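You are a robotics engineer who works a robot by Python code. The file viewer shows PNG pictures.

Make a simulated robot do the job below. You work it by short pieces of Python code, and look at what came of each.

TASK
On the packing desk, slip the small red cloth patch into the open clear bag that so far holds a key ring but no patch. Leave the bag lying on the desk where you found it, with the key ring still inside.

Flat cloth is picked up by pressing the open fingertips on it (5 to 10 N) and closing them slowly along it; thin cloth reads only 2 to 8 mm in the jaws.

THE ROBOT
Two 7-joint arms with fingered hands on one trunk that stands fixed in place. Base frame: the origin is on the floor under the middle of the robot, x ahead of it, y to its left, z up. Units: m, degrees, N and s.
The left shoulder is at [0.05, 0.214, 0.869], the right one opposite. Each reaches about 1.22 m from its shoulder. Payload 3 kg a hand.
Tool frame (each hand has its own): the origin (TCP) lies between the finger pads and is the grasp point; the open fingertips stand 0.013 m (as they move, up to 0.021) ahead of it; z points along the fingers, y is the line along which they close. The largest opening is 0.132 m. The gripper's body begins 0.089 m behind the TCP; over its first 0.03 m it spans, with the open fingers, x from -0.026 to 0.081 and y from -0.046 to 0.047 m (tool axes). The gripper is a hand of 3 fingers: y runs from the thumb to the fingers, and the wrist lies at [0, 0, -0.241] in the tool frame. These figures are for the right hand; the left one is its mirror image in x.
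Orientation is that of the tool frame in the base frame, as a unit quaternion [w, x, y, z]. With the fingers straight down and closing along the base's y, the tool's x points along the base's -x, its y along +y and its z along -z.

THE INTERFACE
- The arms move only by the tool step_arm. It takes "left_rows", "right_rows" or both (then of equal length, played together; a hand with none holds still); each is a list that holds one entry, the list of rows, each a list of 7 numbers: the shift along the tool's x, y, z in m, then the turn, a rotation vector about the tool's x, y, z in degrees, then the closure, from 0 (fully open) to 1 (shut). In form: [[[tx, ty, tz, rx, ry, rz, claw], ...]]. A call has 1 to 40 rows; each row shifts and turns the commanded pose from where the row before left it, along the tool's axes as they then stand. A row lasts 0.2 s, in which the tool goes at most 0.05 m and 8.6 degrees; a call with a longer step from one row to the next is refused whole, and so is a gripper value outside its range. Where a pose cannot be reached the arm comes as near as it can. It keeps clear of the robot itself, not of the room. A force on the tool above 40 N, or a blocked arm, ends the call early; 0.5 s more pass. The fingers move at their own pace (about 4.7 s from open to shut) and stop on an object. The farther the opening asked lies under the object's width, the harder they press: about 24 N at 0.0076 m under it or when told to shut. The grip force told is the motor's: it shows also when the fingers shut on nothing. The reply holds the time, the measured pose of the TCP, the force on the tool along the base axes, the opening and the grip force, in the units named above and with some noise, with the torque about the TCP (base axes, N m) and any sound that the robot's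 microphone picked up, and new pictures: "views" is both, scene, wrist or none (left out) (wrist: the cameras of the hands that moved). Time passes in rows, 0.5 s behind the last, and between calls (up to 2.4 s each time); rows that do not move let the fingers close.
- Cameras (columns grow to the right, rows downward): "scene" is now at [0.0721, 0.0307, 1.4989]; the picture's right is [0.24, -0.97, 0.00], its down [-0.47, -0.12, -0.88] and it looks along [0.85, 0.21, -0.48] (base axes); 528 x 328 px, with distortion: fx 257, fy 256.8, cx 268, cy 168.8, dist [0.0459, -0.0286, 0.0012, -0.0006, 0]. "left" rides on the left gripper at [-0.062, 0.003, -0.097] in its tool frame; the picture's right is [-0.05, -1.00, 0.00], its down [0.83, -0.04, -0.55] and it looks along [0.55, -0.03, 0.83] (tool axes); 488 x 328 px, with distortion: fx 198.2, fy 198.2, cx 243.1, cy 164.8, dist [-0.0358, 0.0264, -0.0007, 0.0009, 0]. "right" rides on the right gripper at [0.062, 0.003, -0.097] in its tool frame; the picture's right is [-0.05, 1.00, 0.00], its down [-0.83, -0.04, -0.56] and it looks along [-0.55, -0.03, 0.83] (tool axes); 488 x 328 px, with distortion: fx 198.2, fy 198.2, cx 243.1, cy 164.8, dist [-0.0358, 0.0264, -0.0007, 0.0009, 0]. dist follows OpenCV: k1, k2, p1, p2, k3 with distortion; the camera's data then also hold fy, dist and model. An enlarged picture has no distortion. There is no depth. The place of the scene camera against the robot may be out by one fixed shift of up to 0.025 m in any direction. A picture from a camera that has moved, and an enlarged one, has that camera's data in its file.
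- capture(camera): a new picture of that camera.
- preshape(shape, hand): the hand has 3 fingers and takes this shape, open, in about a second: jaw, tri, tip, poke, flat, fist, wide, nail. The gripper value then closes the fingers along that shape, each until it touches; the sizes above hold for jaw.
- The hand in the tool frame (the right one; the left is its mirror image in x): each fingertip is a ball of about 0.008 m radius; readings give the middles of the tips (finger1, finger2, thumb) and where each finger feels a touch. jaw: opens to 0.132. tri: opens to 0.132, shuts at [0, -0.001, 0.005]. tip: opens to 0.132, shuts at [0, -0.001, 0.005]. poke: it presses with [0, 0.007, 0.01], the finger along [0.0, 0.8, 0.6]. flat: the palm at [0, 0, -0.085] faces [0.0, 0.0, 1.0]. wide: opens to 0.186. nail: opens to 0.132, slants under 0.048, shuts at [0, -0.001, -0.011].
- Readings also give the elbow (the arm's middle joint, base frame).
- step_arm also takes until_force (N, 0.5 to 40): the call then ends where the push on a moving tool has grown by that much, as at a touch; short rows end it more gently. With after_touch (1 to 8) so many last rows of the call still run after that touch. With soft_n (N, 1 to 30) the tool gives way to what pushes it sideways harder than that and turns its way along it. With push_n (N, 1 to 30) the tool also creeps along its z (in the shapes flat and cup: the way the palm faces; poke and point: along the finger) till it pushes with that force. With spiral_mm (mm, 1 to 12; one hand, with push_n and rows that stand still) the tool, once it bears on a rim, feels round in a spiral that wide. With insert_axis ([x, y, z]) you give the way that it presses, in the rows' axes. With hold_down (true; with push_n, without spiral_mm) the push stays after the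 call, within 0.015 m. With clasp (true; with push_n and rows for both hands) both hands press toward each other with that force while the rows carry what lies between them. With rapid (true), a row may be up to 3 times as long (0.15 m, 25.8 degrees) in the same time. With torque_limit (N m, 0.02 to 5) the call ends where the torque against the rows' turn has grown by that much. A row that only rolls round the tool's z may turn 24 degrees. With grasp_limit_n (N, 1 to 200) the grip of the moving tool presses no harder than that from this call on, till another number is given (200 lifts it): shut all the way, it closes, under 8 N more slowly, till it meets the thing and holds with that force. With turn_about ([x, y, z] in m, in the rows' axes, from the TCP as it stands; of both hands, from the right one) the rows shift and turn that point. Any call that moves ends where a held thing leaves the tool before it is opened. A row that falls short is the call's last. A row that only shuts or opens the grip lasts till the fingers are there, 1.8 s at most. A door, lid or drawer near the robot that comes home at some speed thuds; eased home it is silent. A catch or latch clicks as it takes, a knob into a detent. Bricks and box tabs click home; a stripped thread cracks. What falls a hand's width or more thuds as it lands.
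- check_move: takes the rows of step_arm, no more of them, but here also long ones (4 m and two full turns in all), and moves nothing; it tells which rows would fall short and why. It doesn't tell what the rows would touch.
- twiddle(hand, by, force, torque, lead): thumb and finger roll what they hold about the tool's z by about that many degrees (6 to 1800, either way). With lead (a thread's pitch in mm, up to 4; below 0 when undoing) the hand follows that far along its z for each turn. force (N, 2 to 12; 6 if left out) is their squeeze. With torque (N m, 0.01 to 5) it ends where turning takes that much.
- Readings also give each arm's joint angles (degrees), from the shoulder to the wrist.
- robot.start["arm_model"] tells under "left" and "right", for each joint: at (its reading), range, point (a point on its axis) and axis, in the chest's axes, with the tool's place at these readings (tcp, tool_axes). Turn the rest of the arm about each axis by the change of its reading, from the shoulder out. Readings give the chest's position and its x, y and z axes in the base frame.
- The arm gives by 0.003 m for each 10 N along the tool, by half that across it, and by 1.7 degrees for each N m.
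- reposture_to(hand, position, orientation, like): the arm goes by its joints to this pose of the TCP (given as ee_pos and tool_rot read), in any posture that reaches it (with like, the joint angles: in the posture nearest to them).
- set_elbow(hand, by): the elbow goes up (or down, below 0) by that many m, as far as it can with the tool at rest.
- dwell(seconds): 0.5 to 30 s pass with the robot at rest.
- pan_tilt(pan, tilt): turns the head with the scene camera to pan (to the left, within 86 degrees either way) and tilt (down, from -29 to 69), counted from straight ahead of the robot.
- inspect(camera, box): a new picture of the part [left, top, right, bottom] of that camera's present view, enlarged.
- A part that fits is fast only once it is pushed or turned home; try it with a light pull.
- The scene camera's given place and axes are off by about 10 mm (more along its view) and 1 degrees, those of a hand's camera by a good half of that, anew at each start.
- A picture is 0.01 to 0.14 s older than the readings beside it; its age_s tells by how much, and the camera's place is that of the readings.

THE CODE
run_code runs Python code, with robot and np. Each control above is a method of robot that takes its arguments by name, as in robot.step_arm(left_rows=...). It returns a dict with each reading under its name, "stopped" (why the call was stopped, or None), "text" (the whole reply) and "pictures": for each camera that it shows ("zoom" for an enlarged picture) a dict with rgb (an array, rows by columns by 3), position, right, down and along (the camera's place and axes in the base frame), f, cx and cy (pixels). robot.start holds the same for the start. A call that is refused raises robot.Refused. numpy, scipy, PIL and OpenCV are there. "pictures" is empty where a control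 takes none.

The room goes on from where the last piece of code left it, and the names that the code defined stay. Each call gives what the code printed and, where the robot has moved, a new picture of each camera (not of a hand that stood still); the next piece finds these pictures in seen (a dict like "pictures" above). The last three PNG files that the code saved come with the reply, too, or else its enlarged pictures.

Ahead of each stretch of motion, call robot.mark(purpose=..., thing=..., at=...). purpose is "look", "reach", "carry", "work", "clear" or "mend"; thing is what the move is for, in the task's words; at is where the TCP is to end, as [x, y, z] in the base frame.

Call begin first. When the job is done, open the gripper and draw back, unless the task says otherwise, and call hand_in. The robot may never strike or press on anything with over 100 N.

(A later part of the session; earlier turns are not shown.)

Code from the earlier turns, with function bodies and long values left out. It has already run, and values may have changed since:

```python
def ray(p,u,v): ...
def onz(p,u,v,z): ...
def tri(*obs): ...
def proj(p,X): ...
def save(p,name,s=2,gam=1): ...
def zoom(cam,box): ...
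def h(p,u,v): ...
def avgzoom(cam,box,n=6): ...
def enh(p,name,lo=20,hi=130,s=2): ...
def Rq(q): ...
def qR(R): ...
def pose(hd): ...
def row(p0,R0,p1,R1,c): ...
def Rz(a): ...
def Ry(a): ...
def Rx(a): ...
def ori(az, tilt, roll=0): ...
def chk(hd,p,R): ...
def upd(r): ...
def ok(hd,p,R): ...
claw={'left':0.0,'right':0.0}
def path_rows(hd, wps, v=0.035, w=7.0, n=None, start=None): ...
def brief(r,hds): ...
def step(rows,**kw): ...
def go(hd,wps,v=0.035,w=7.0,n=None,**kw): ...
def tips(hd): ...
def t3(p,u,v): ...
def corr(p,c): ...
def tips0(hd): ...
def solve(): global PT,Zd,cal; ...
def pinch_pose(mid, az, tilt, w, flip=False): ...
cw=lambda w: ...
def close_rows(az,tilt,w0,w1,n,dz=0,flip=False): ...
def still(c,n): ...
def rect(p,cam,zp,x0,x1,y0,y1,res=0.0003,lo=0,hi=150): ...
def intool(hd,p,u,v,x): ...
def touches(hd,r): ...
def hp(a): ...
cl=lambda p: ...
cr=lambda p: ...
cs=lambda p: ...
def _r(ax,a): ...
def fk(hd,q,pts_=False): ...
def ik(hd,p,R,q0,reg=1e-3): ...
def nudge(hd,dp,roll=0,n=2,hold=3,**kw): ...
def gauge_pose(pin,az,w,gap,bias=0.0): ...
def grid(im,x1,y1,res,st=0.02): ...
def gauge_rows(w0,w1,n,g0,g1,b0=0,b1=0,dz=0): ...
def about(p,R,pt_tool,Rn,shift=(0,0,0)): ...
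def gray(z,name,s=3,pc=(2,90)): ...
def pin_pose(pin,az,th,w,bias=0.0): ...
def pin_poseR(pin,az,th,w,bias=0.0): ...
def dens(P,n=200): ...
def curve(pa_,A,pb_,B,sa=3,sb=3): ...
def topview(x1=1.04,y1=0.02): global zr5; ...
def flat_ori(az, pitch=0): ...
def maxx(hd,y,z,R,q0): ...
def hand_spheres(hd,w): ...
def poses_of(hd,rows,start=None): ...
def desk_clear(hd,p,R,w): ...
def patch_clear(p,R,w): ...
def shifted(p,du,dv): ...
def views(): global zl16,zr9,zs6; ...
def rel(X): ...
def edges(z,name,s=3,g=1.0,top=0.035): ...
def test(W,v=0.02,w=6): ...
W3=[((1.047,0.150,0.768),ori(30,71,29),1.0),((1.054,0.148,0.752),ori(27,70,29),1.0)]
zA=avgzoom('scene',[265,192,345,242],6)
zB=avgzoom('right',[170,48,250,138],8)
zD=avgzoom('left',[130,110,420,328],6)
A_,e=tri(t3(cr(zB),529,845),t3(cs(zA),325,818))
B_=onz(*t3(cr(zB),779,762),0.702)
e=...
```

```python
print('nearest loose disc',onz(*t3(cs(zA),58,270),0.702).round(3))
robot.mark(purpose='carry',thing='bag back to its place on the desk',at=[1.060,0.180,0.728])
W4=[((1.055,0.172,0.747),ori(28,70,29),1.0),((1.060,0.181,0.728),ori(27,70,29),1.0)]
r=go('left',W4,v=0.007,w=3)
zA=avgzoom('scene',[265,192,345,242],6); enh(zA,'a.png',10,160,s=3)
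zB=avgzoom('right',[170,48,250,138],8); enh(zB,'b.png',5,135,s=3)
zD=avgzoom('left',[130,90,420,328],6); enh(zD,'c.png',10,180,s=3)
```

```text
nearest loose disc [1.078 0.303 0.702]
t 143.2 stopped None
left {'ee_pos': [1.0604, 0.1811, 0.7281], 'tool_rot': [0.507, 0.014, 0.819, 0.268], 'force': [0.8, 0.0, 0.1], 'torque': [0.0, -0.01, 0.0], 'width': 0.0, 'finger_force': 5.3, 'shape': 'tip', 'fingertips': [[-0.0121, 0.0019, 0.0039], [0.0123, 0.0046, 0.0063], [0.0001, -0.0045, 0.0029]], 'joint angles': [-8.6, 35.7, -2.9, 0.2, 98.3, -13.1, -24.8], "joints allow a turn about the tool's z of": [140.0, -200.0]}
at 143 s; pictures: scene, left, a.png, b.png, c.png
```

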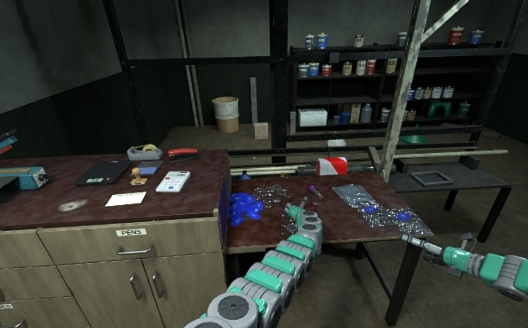

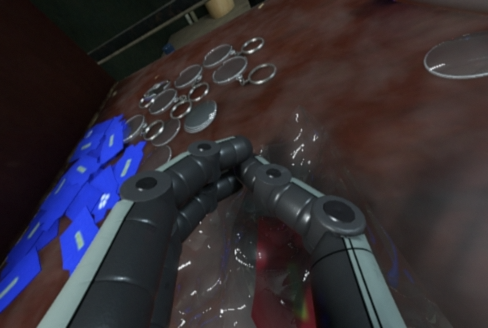

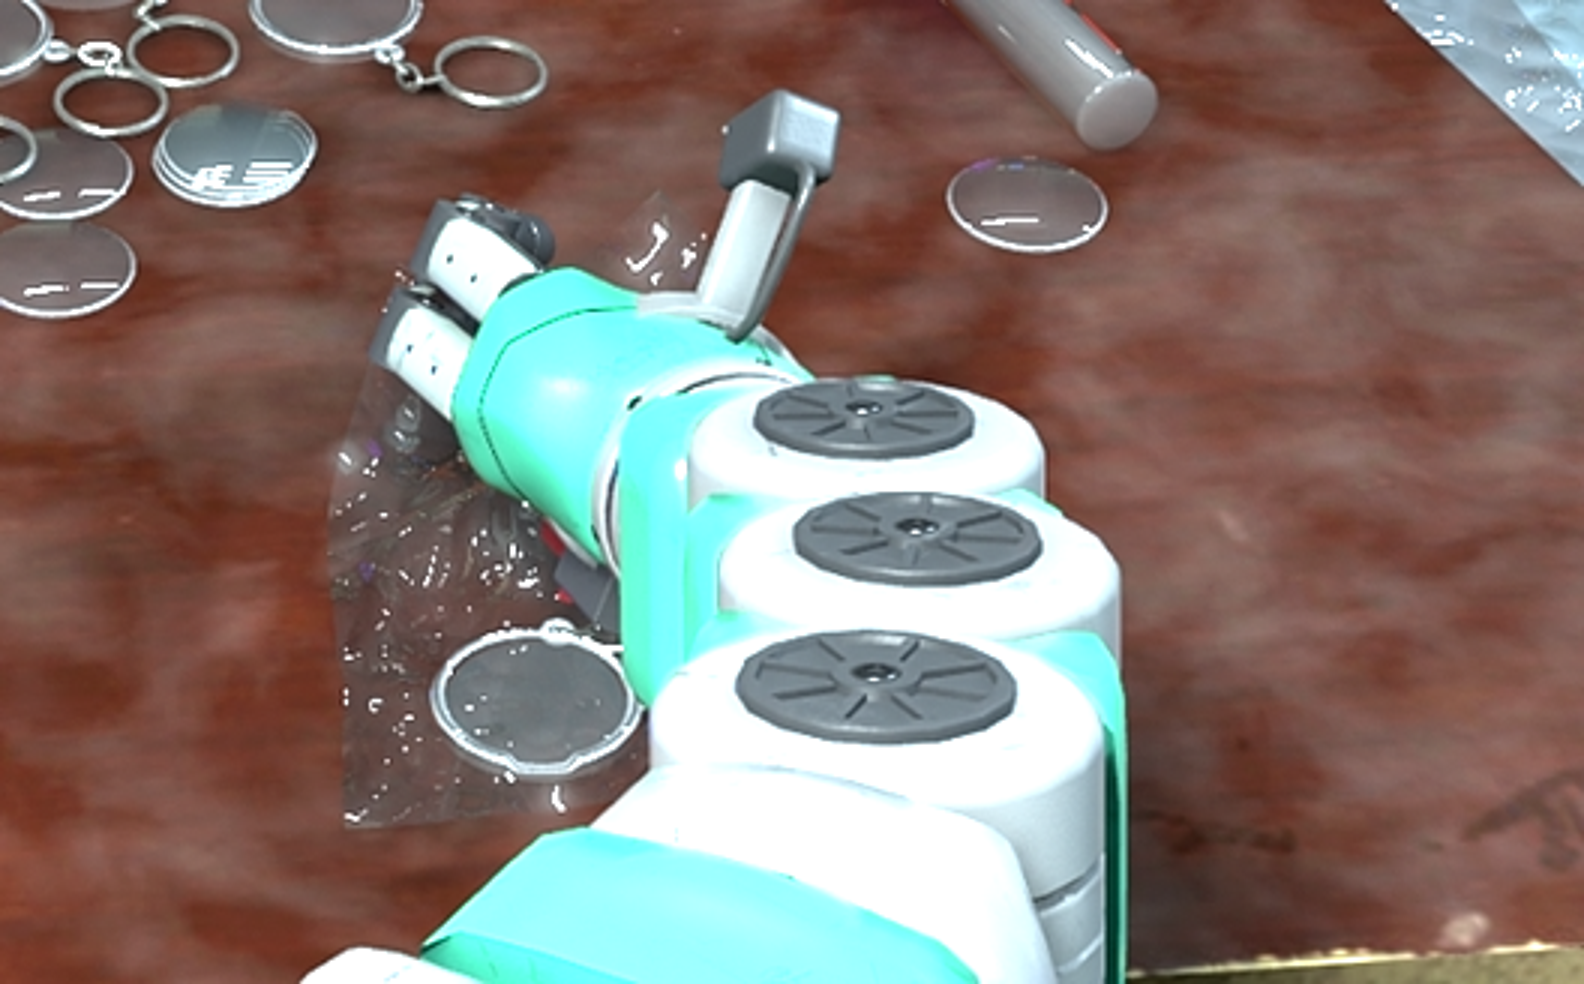

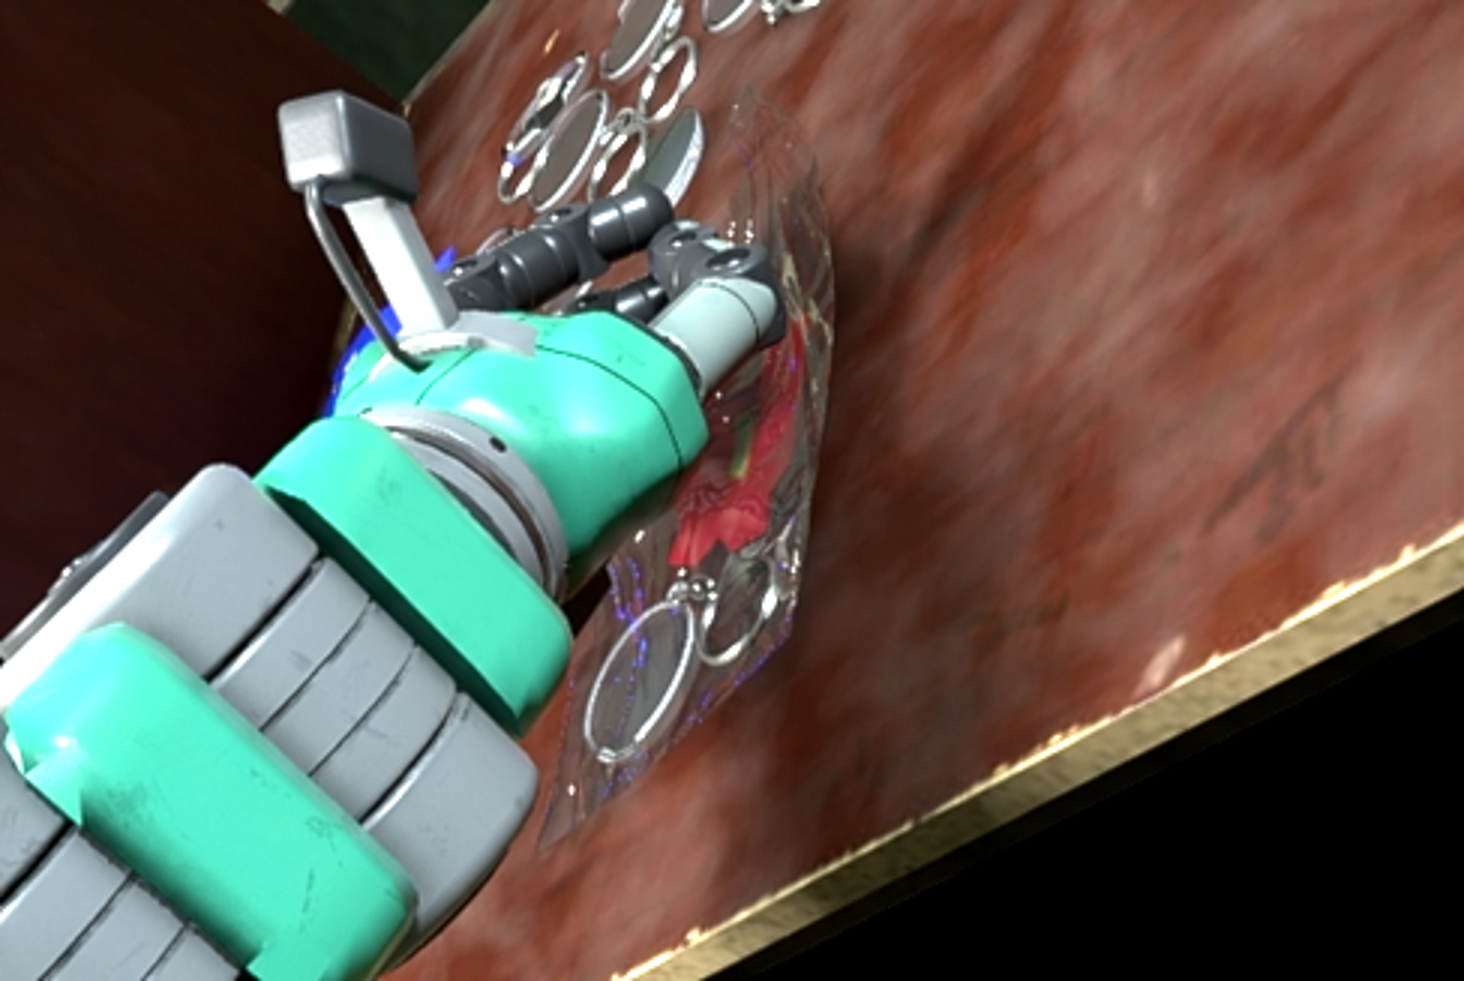

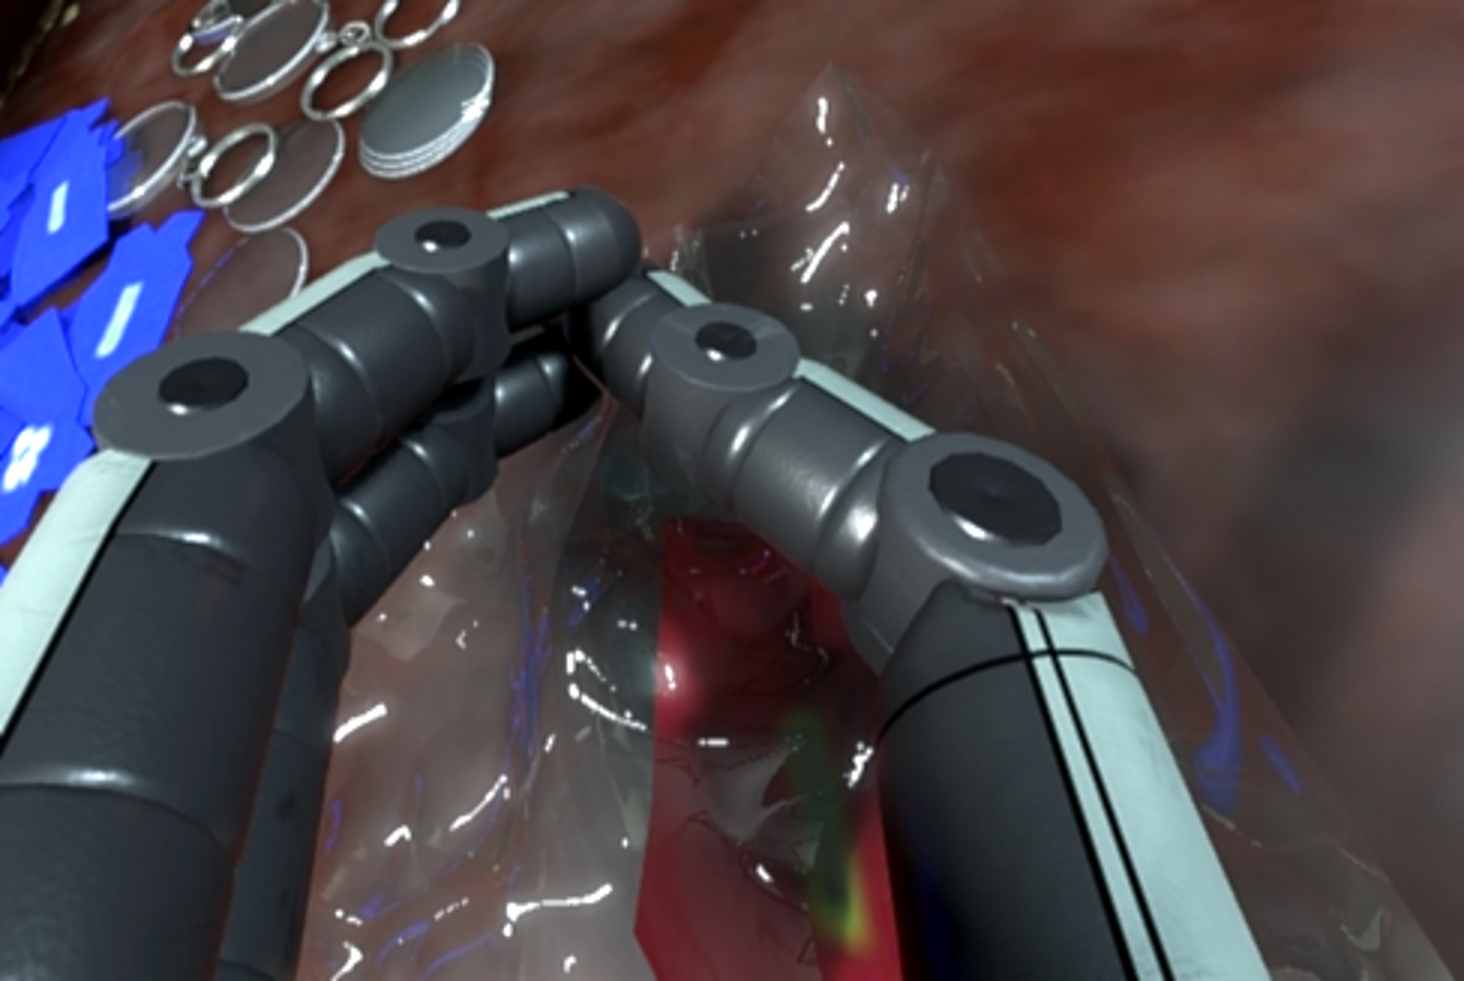

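```python
p,R=pose('left')
robot.mark(purpose='clear',thing='bag',at=[1.02,0.19,0.83])
up=R.T@np.array([0,0,0.0012]); c=cw(0.028)
rows=[[*map(float,up),0,0,0,c]]*5
claw['left']=c
rows+=path_rows('left',[((1.058,0.183,0.77),ori(24,69,27),cw(0.045)),((1.02,0.19,0.83),ori(14,62,15),cw(0.075))],n=9,start=(p+np.array([0,0,0.006]),R))
t=robot.check_move(left_rows=[rows])['text']; print(t)
if 'every row is in reach' in t:
    r=step({'left':rows})
else: claw['left']=1.0
zA=avgzoom('scene',[265,192,345,242],6); enh(zA,'a.png',10,160,s=3)
zB=avgzoom('right',[170,48,250,138],8); enh(zB,'b.png',5,135,s=3)
zD=avgzoom('left',[130,90,420,328],6); enh(zD,'c.png',10,180,s=3)
```

```text
every row is in reach
left fingertips at the last pose, as now bent (base frame): [[1.029, 0.19, 0.838], [1.019, 0.197, 0.818], [1.023, 0.186, 0.827]]
t 146.7 stopped None
left {'ee_pos': [1.0202, 0.19, 0.8295], 'tool_rot': [0.499, 0.006, 0.857, 0.13], 'force': [0.4, 0.4, 0.3], 'torque': [0.0, -0.01, 0.03], 'width': 0.0747, 'finger_force': 0.0, 'shape': 'tip', 'fingertips': [[-0.0117, 0.0441, 0.0057], [0.0127, 0.0448, 0.0051], [0.0004, -0.0457, 0.0042]], 'joint angles': [2.1, 24.4, -7.5, 12.6, 84.0, -7.1, 8.5], "joints allow a turn about the tool's z of": [180.0, -220.0]}
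at 147 s; pictures: scene, left, a.png, b.png, c.png
```

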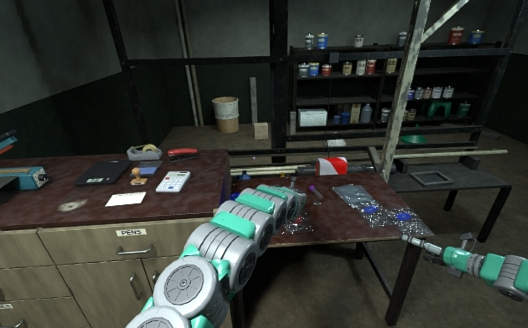

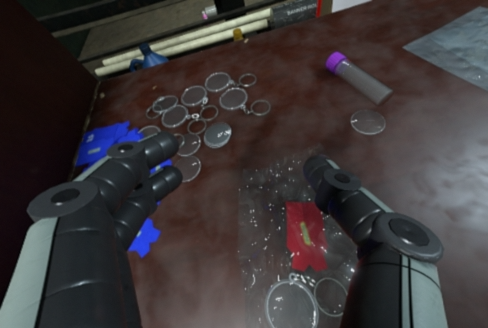

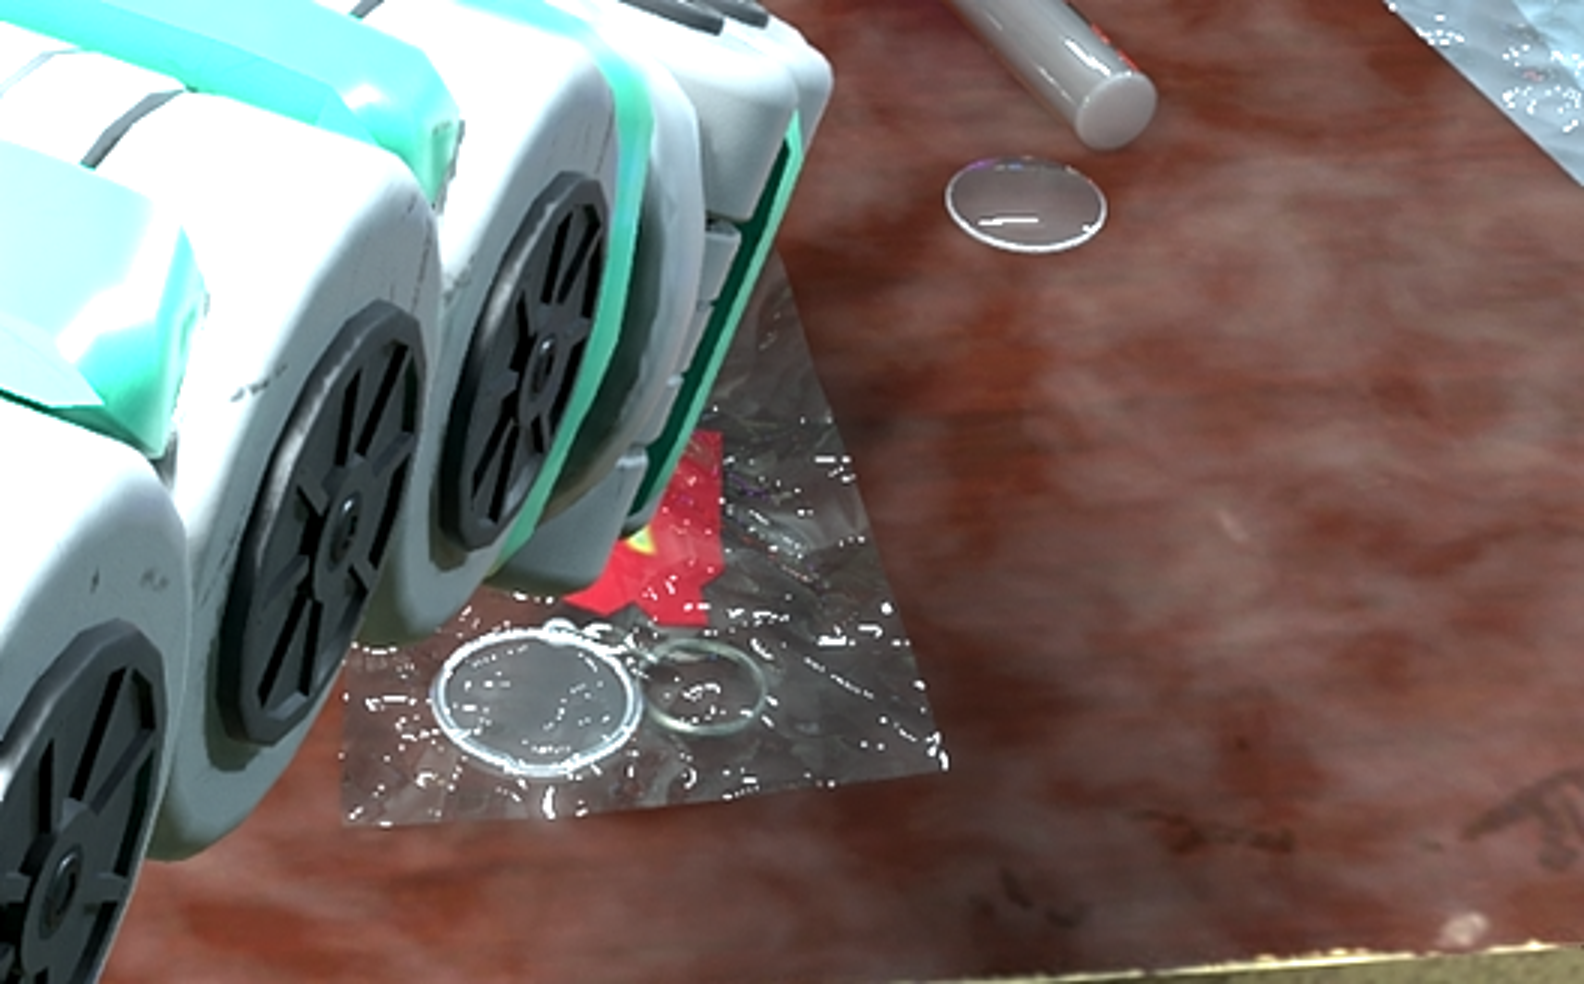

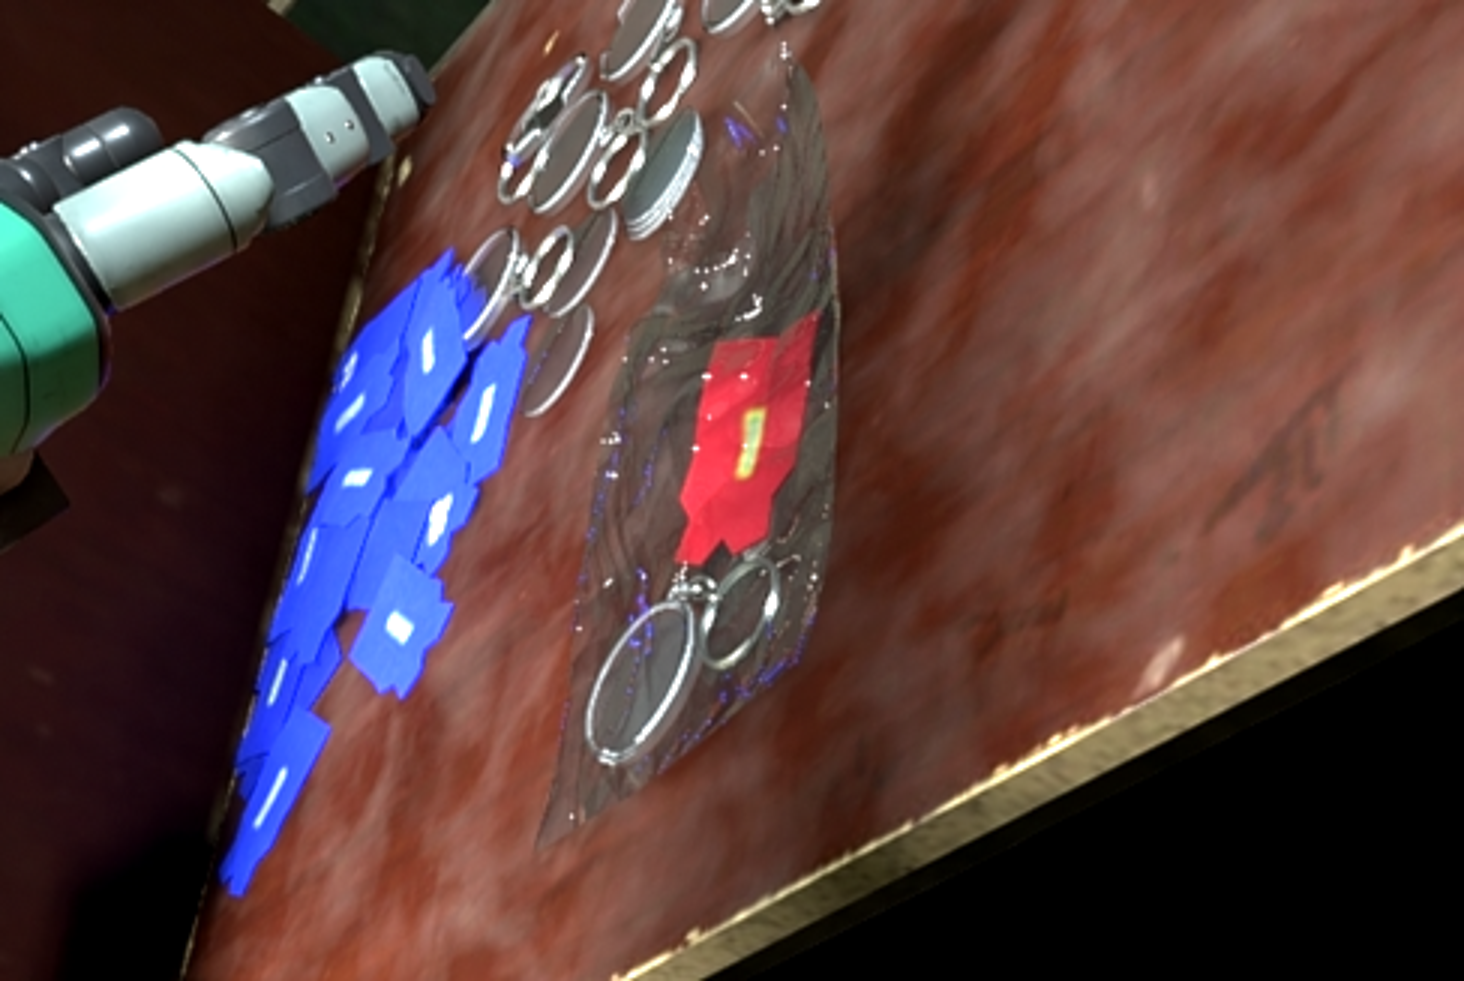

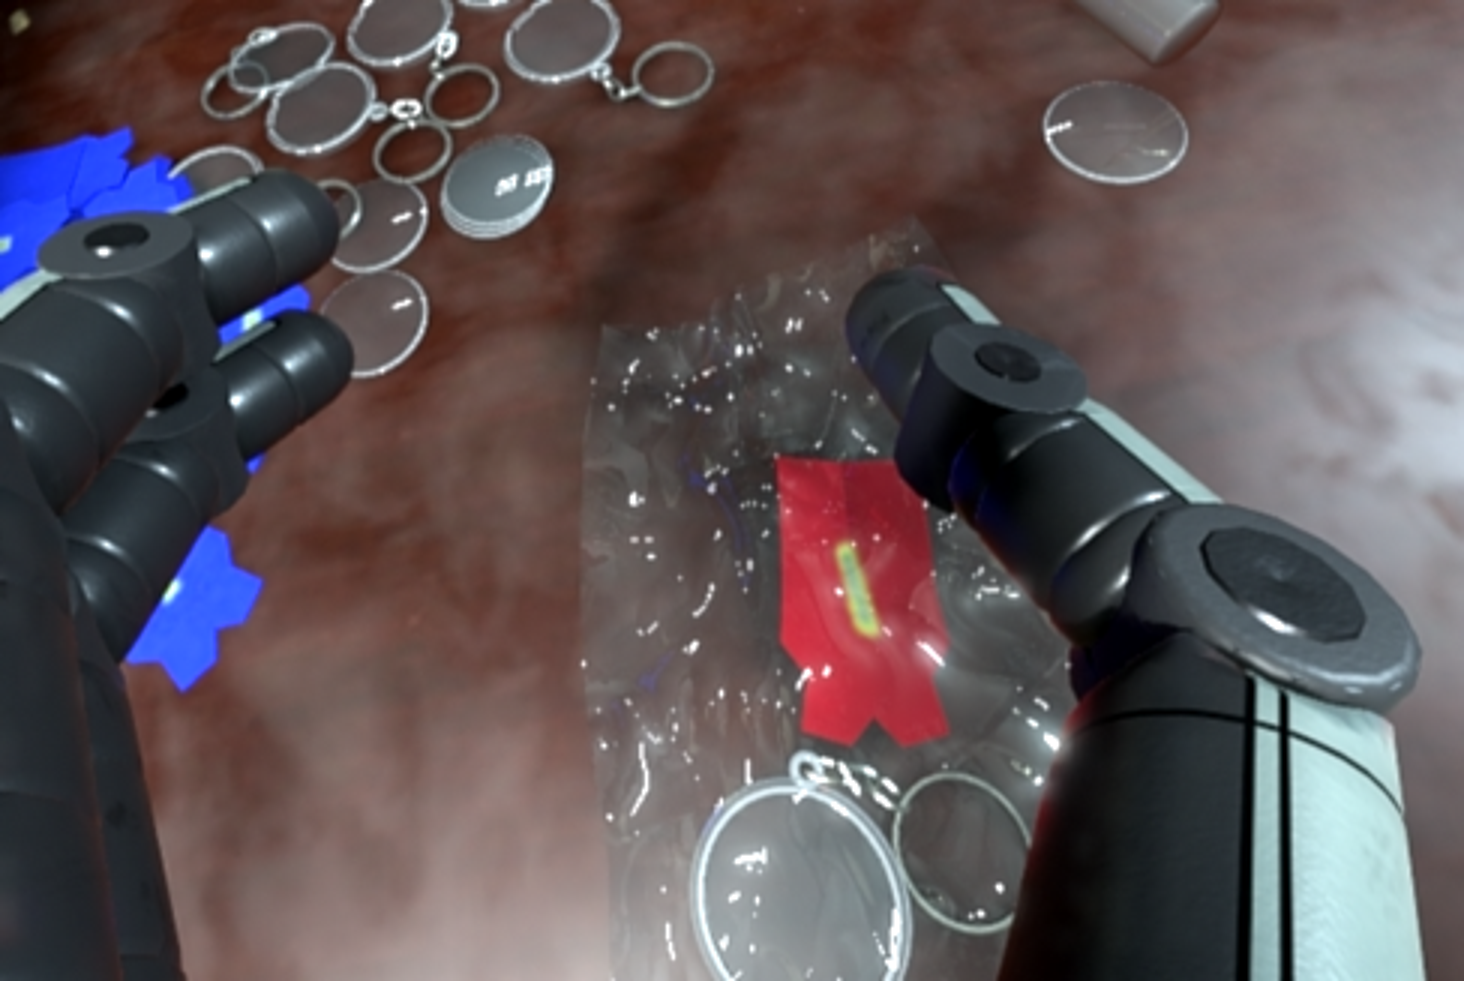

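```python
C={'FR':tri(t3(cr(zB),785,47),t3(cl(zD),915,213)),'FL':tri(t3(cr(zB),630,322),t3(cl(zD),602,325)),
   'NL':tri(t3(cr(zB),537,850),t3(cs(zA),343,829)),'NR':tri(t3(cr(zB),803,660),t3(cs(zA),950,770))}
O={'FR':(1.122,0.117),'FL':(1.065,0.238),'NL':(0.892,0.156),'NR':(0.946,0.034)}
for k,(X,e) in C.items(): print(k,X.round(3),e,'off',np.linalg.norm(X[:2]-O[k]).round(3))
print('centre',np.mean([c[0] for c in C.values()],0).round(3))
print('patch RR',tri(t3(cr(zB),818,313),t3(cs(zA),721,433)),'patch RL',tri(t3(cr(zB),714,341),t3(cl(zD),777,458)))
zE=avgzoom('right',[195,48,240,98],10); enh(zE,'a.png',15,110,s=3)
zF=avgzoom('left',[230,130,350,230],10); enh(zF,'b.png',25,110,s=3)
```

```text
FR [1.105 0.132 0.737] [0.0009, 0.0009] off 0.023
FL [1.07  0.221 0.717] [0.0049, 0.0049] off 0.017
NL [0.898 0.192 0.7  ] [0.0022, 0.0022] off 0.037
NR [0.931 0.062 0.713] [0.0012, 0.0012] off 0.032
centre [1.001 0.152 0.717]
patch RR (array([1.04630757, 0.12796962, 0.70559749]), [0.0011, 0.0011]) patch RL (array([1.0411974 , 0.16547546, 0.71417766]), [0.0023, 0.0023])
at 147 s; pictures: a.png, b.png
```

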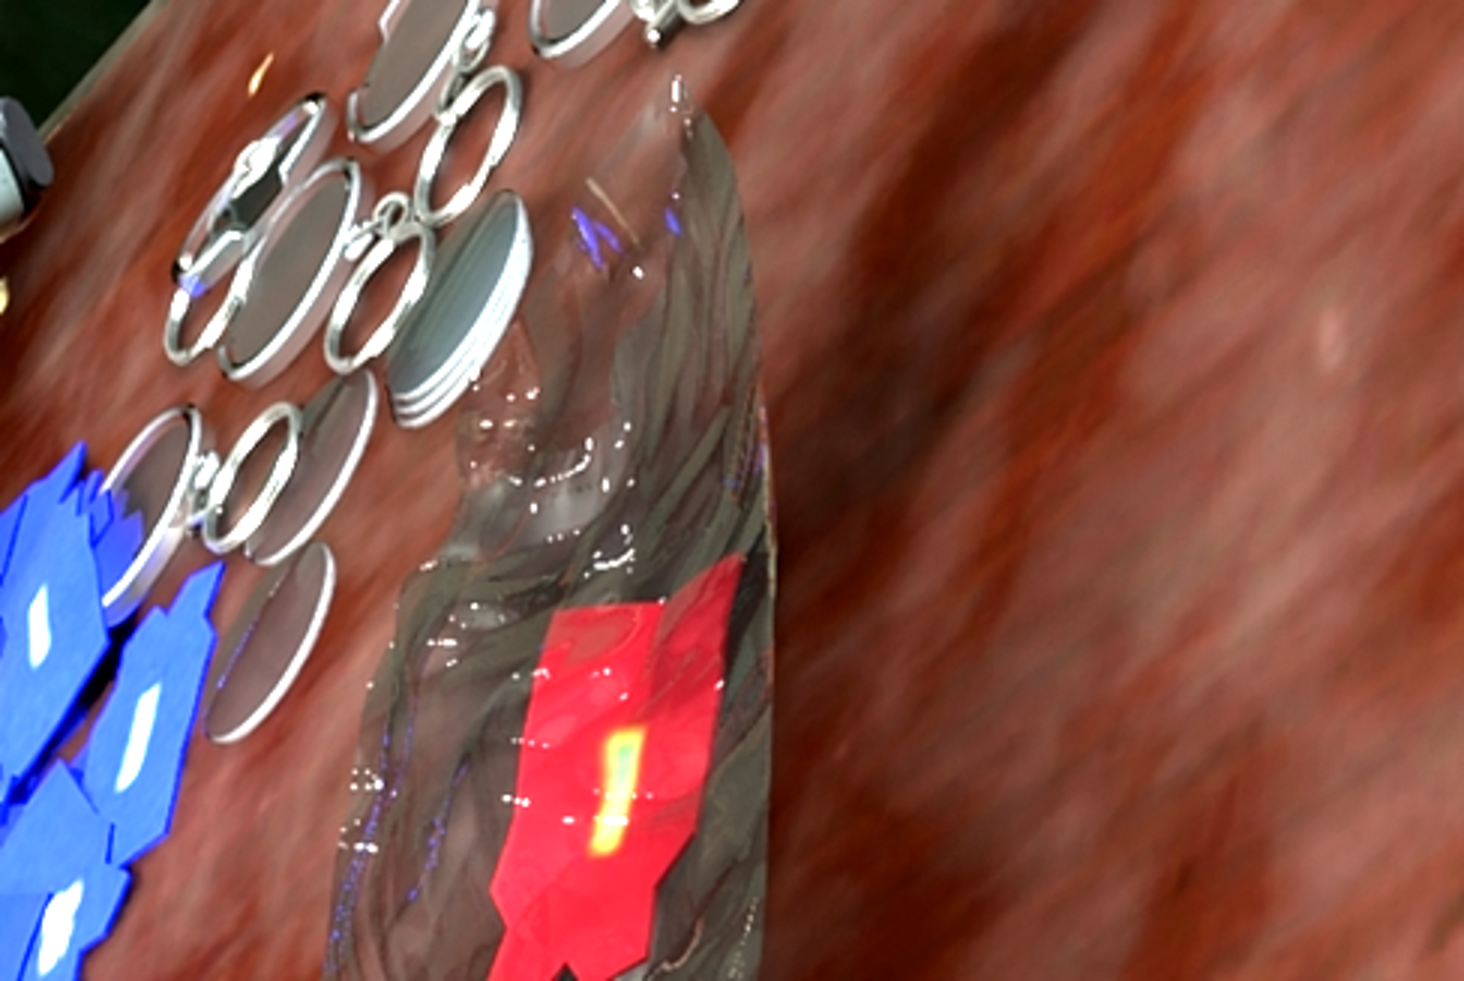

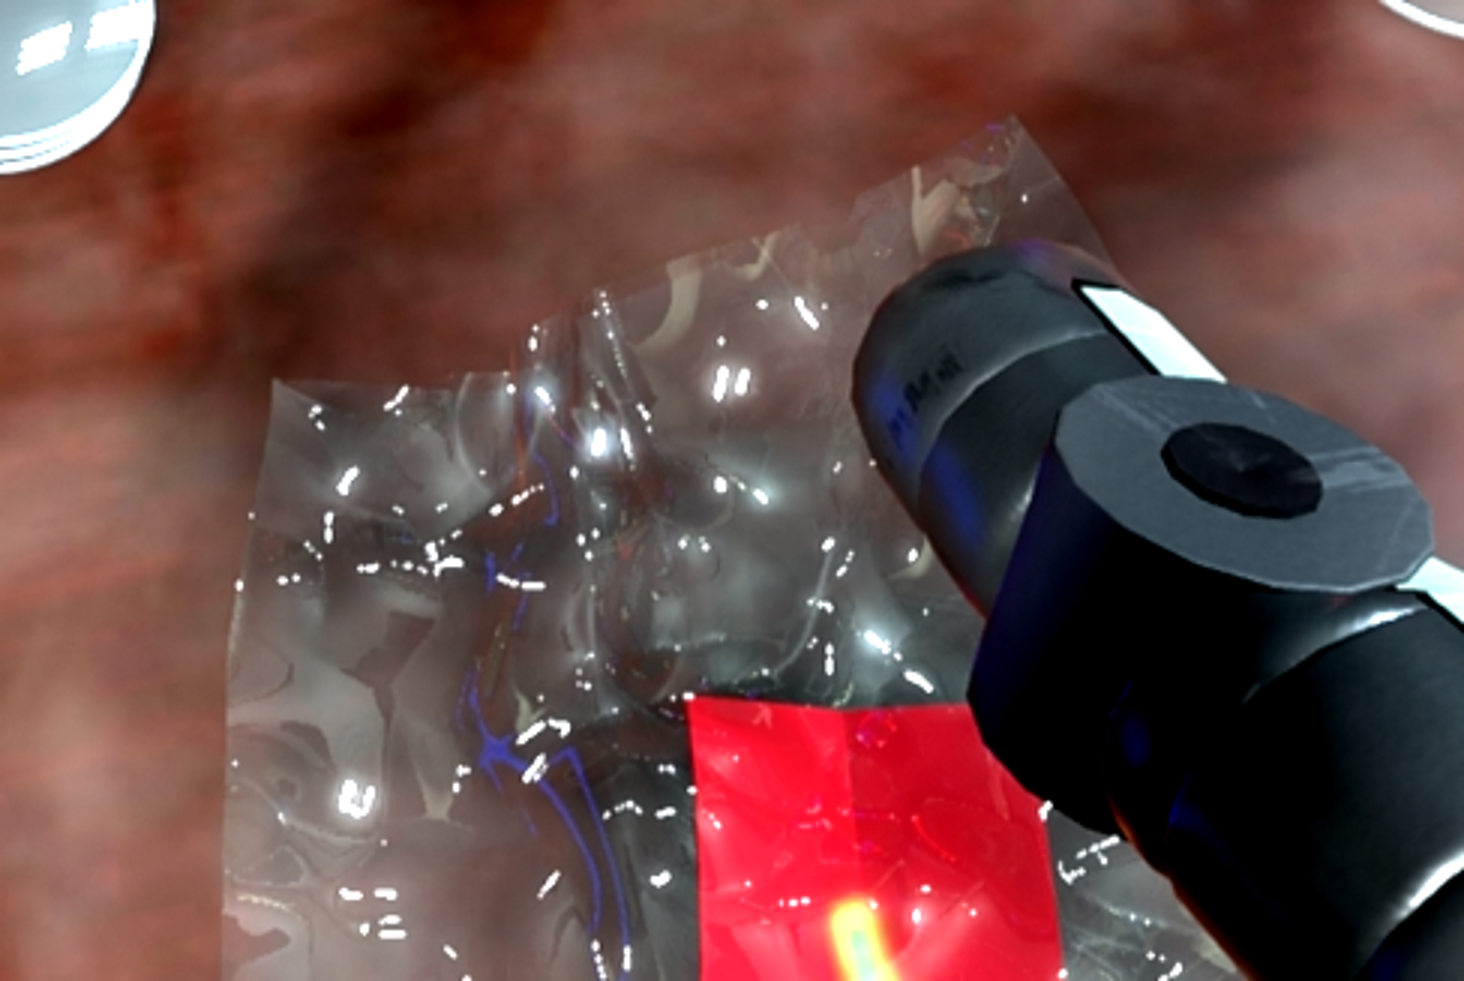

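```python
lipL=[(275,380),(400,385),(510,372),(530,325),(600,290),(700,258),(800,225),(860,200),(1015,115)]
lipR=[(400,590),(440,555),(465,480),(458,420),(520,300),(590,180),(678,78)]
curve(cl(zF),lipL,cr(zE),lipR)
for uv in [(640,435),(850,430)]: print(onz(*t3(cl(zF),*uv),0.701).round(3))
print([onz(*t3(cl(zF),275,380),z).round(3) for z in (0.70,0.71,0.72)])
```

```text
(275, 380) [450. 524.] [1.0779 0.2213 0.7114] 0.0002
(400, 385) [463. 486.] [1.0744 0.2034 0.7187] 0.0002
(510, 372) [459. 431.] [1.0727 0.1887 0.7281] 0.0001
(530, 325) [472. 394.] [1.0783 0.1869 0.729 ] 0.0001
(600, 290) [495. 349.] [1.0821 0.1789 0.7312] 0.0001
(700, 258) [523. 295.] [1.0851 0.1675 0.7344] 0.0001
(800, 225) [553. 243.] [1.0883 0.1566 0.7371] 0.0001
(860, 200) [574. 208.] [1.0908 0.1502 0.7386] 0.0001
(1015, 115) [661.  97.] [1.1028 0.1334 0.7386] 0.0001
[1.078 0.175 0.701]
[1.08  0.148 0.701]
[array([1.084, 0.224, 0.7  ]), array([1.079, 0.222, 0.71 ]), array([1.074, 0.219, 0.72 ])]
at 147 s; pictures: none, as the robot has not moved
```

```python
def PS(x,y,z,w,th=64):
    p_,R_,ph=pin_pose((x,y,z),15,th,w); return (p_,R_,cw(w))
WS=[PS(1.058,0.196,0.765,0.046),PS(1.060,0.196,0.742,0.046),PS(1.058,0.204,0.720,0.066),PS(1.056,0.211,0.705,0.080)]
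print([ (w_[0].round(3), round(desk_clear('left',w_[0],w_[1],0.132*(1-w_[2])),4)) for w_ in WS])
robot.mark(purpose='mend',thing='bag: smooth the pleat at its mouth flat',at=[float(x) for x in WS[-1][0]])
rows=path_rows('left',WS[:2],n=7)
c0=claw['left']; claw['left']=WS[1][2]
rows+=path_rows('left',WS[2:],n=7,start=WS[1][:2]); claw['left']=c0
t=robot.check_move(left_rows=[rows])['text']; print(t)
if 'every row is in reach' in t:
    r=step({'left':rows}); print(tips('left'),touches('left',r))
zB=avgzoom('right',[170,48,250,138],8); enh(zB,'b.png',5,135,s=3)
zD=avgzoom('left',[100,80,420,328],6); enh(zD,'c.png',10,150,s=3)
```

```text
[(array([1.065, 0.164, 0.781]), np.float64(0.0624)), (array([1.067, 0.164, 0.758]), np.float64(0.0394)), (array([1.068, 0.162, 0.736]), np.float64(0.0174)), (array([1.067, 0.163, 0.721]), np.float64(0.0024))]
every row is in reach
left fingertips at the last pose, as now bent (base frame): [[1.068, 0.207, 0.733], [1.057, 0.207, 0.712], [1.08, 0.118, 0.714]]
t 149.9 stopped None
left {'ee_pos': [1.0676, 0.1619, 0.7206], 'tool_rot': [0.52, -0.062, 0.846, 0.096], 'force': [-0.5, 0.0, -0.5], 'torque': [-0.03, 0.01, 0.0], 'width': 0.077, 'finger_force': 0.2, 'shape': 'tip', 'fingertips': [[-0.0121, 0.0482, 0.0053], [0.0115, 0.047, 0.0054], [0.0004, -0.0489, 0.004]], 'joint angles': [-7.9, 32.8, -1.1, 4.0, 99.1, -7.5, -4.9], "joints allow a turn about the tool's z of": [160.0, -220.0]}
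[[1.0678 0.2101 0.7338]
 [1.0575 0.2088 0.7126]
 [1.0809 0.1152 0.7137]] []
at 150 s; pictures: scene, left, b.png, c.png
```

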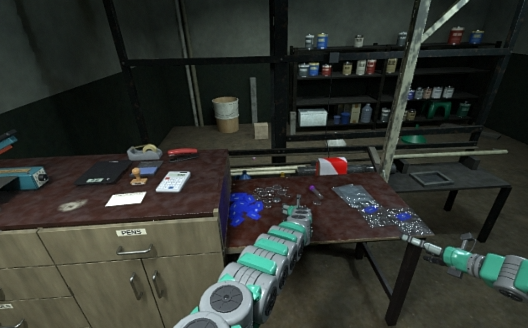

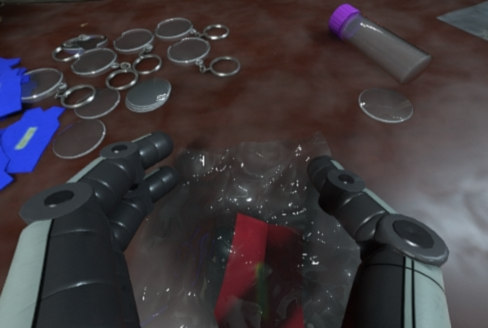

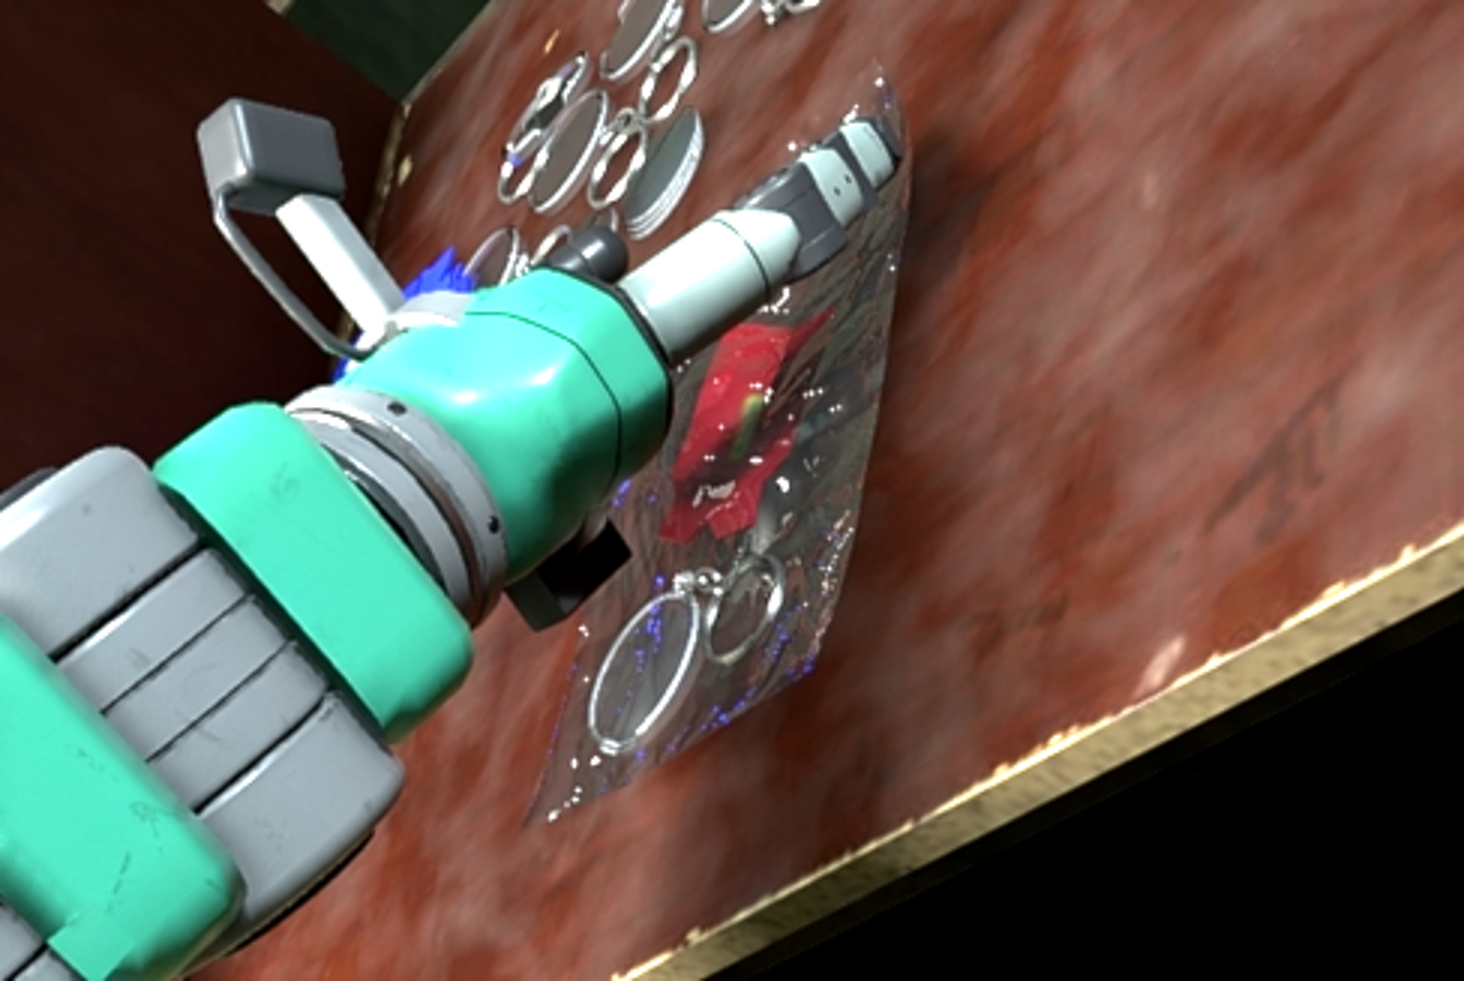

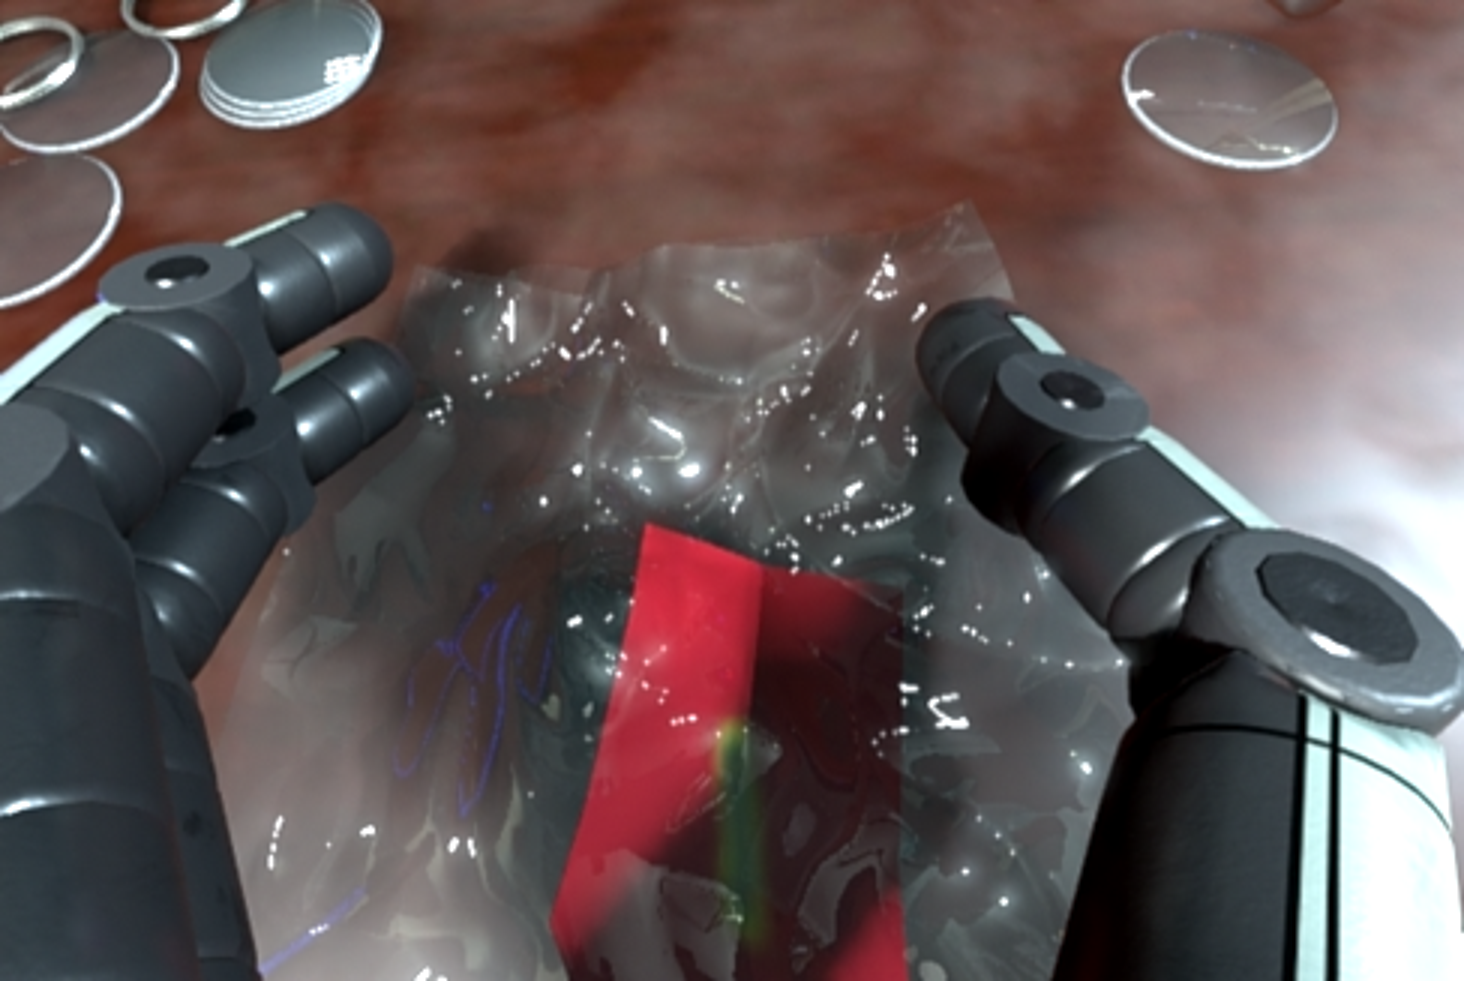

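```python
robot.mark(purpose='mend',thing='bag: smooth the pleat at its mouth flat',at=[1.067,0.162,0.717])
p,R=pose('left')
d=R.T@np.array([0,0,-0.0012])
r=step({'left':[[*map(float,d),0,0,0,claw['left']]]*4},until_force=2.5); print(tips('left'),touches('left',r))
rows=[[0,0,0,0,0,-0.2,cw(w)] for w in np.linspace(0.084,0.098,4)]+still(cw(0.098),2)
r=step({'left':rows}); print(tips('left'),touches('left',r))
zB=avgzoom('right',[170,48,250,138],8); enh(zB,'b.png',5,135,s=3)
zD=avgzoom('left',[100,80,420,328],6); enh(zD,'c.png',10,150,s=3)
```

```text
t 151.1 stopped None
left {'ee_pos': [1.0675, 0.1624, 0.7157], 'tool_rot': [0.52, -0.062, 0.846, 0.097], 'force': [-0.6, -1.0, 1.2], 'torque': [-0.03, 0.02, 0.0], 'width': 0.0774, 'finger_force': 0.0, 'shape': 'tip', 'fingertips': [[-0.0121, 0.0482, 0.0053], [0.0115, 0.047, 0.0054], [0.0004, -0.0489, 0.004]], 'joint angles': [-7.9, 33.1, -1.2, 3.8, 99.4, -7.6, -5.4], "joints allow a turn about the tool's z of": [160.0, -220.0]}
[[1.0676 0.2106 0.729 ]
 [1.0573 0.2093 0.7077]
 [1.0809 0.1157 0.7087]] []
t 152.6 stopped None
left {'ee_pos': [1.067, 0.1624, 0.7158], 'tool_rot': [0.521, -0.069, 0.846, 0.095], 'force': [0.3, 0.1, 1.2], 'mean force': [-0.03, -0.02, 0.67], 'torque': [-0.07, -0.02, 0.03], 'width': 0.0966, 'finger_force': 0.1, 'shape': 'tip', 'fingertips': [[-0.0115, 0.0567, 0.0051], [0.0115, 0.0575, 0.0046], [0.0003, -0.059, 0.0038]], 'touch': [None, None, [0.0043, -0.0654, 0.0128]], 'joint angles': [-8.0, 33.1, -1.1, 3.8, 99.2, -7.6, -4.3], "joints allow a turn about the tool's z of": [160.0, -220.0]}
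[[1.0644 0.2189 0.7289]
 [1.0534 0.2192 0.7086]
 [1.0829 0.1059 0.7086]] [None, None, array([1.0903, 0.1017, 0.7005])]
at 153 s; pictures: scene, left, b.png, c.png
```

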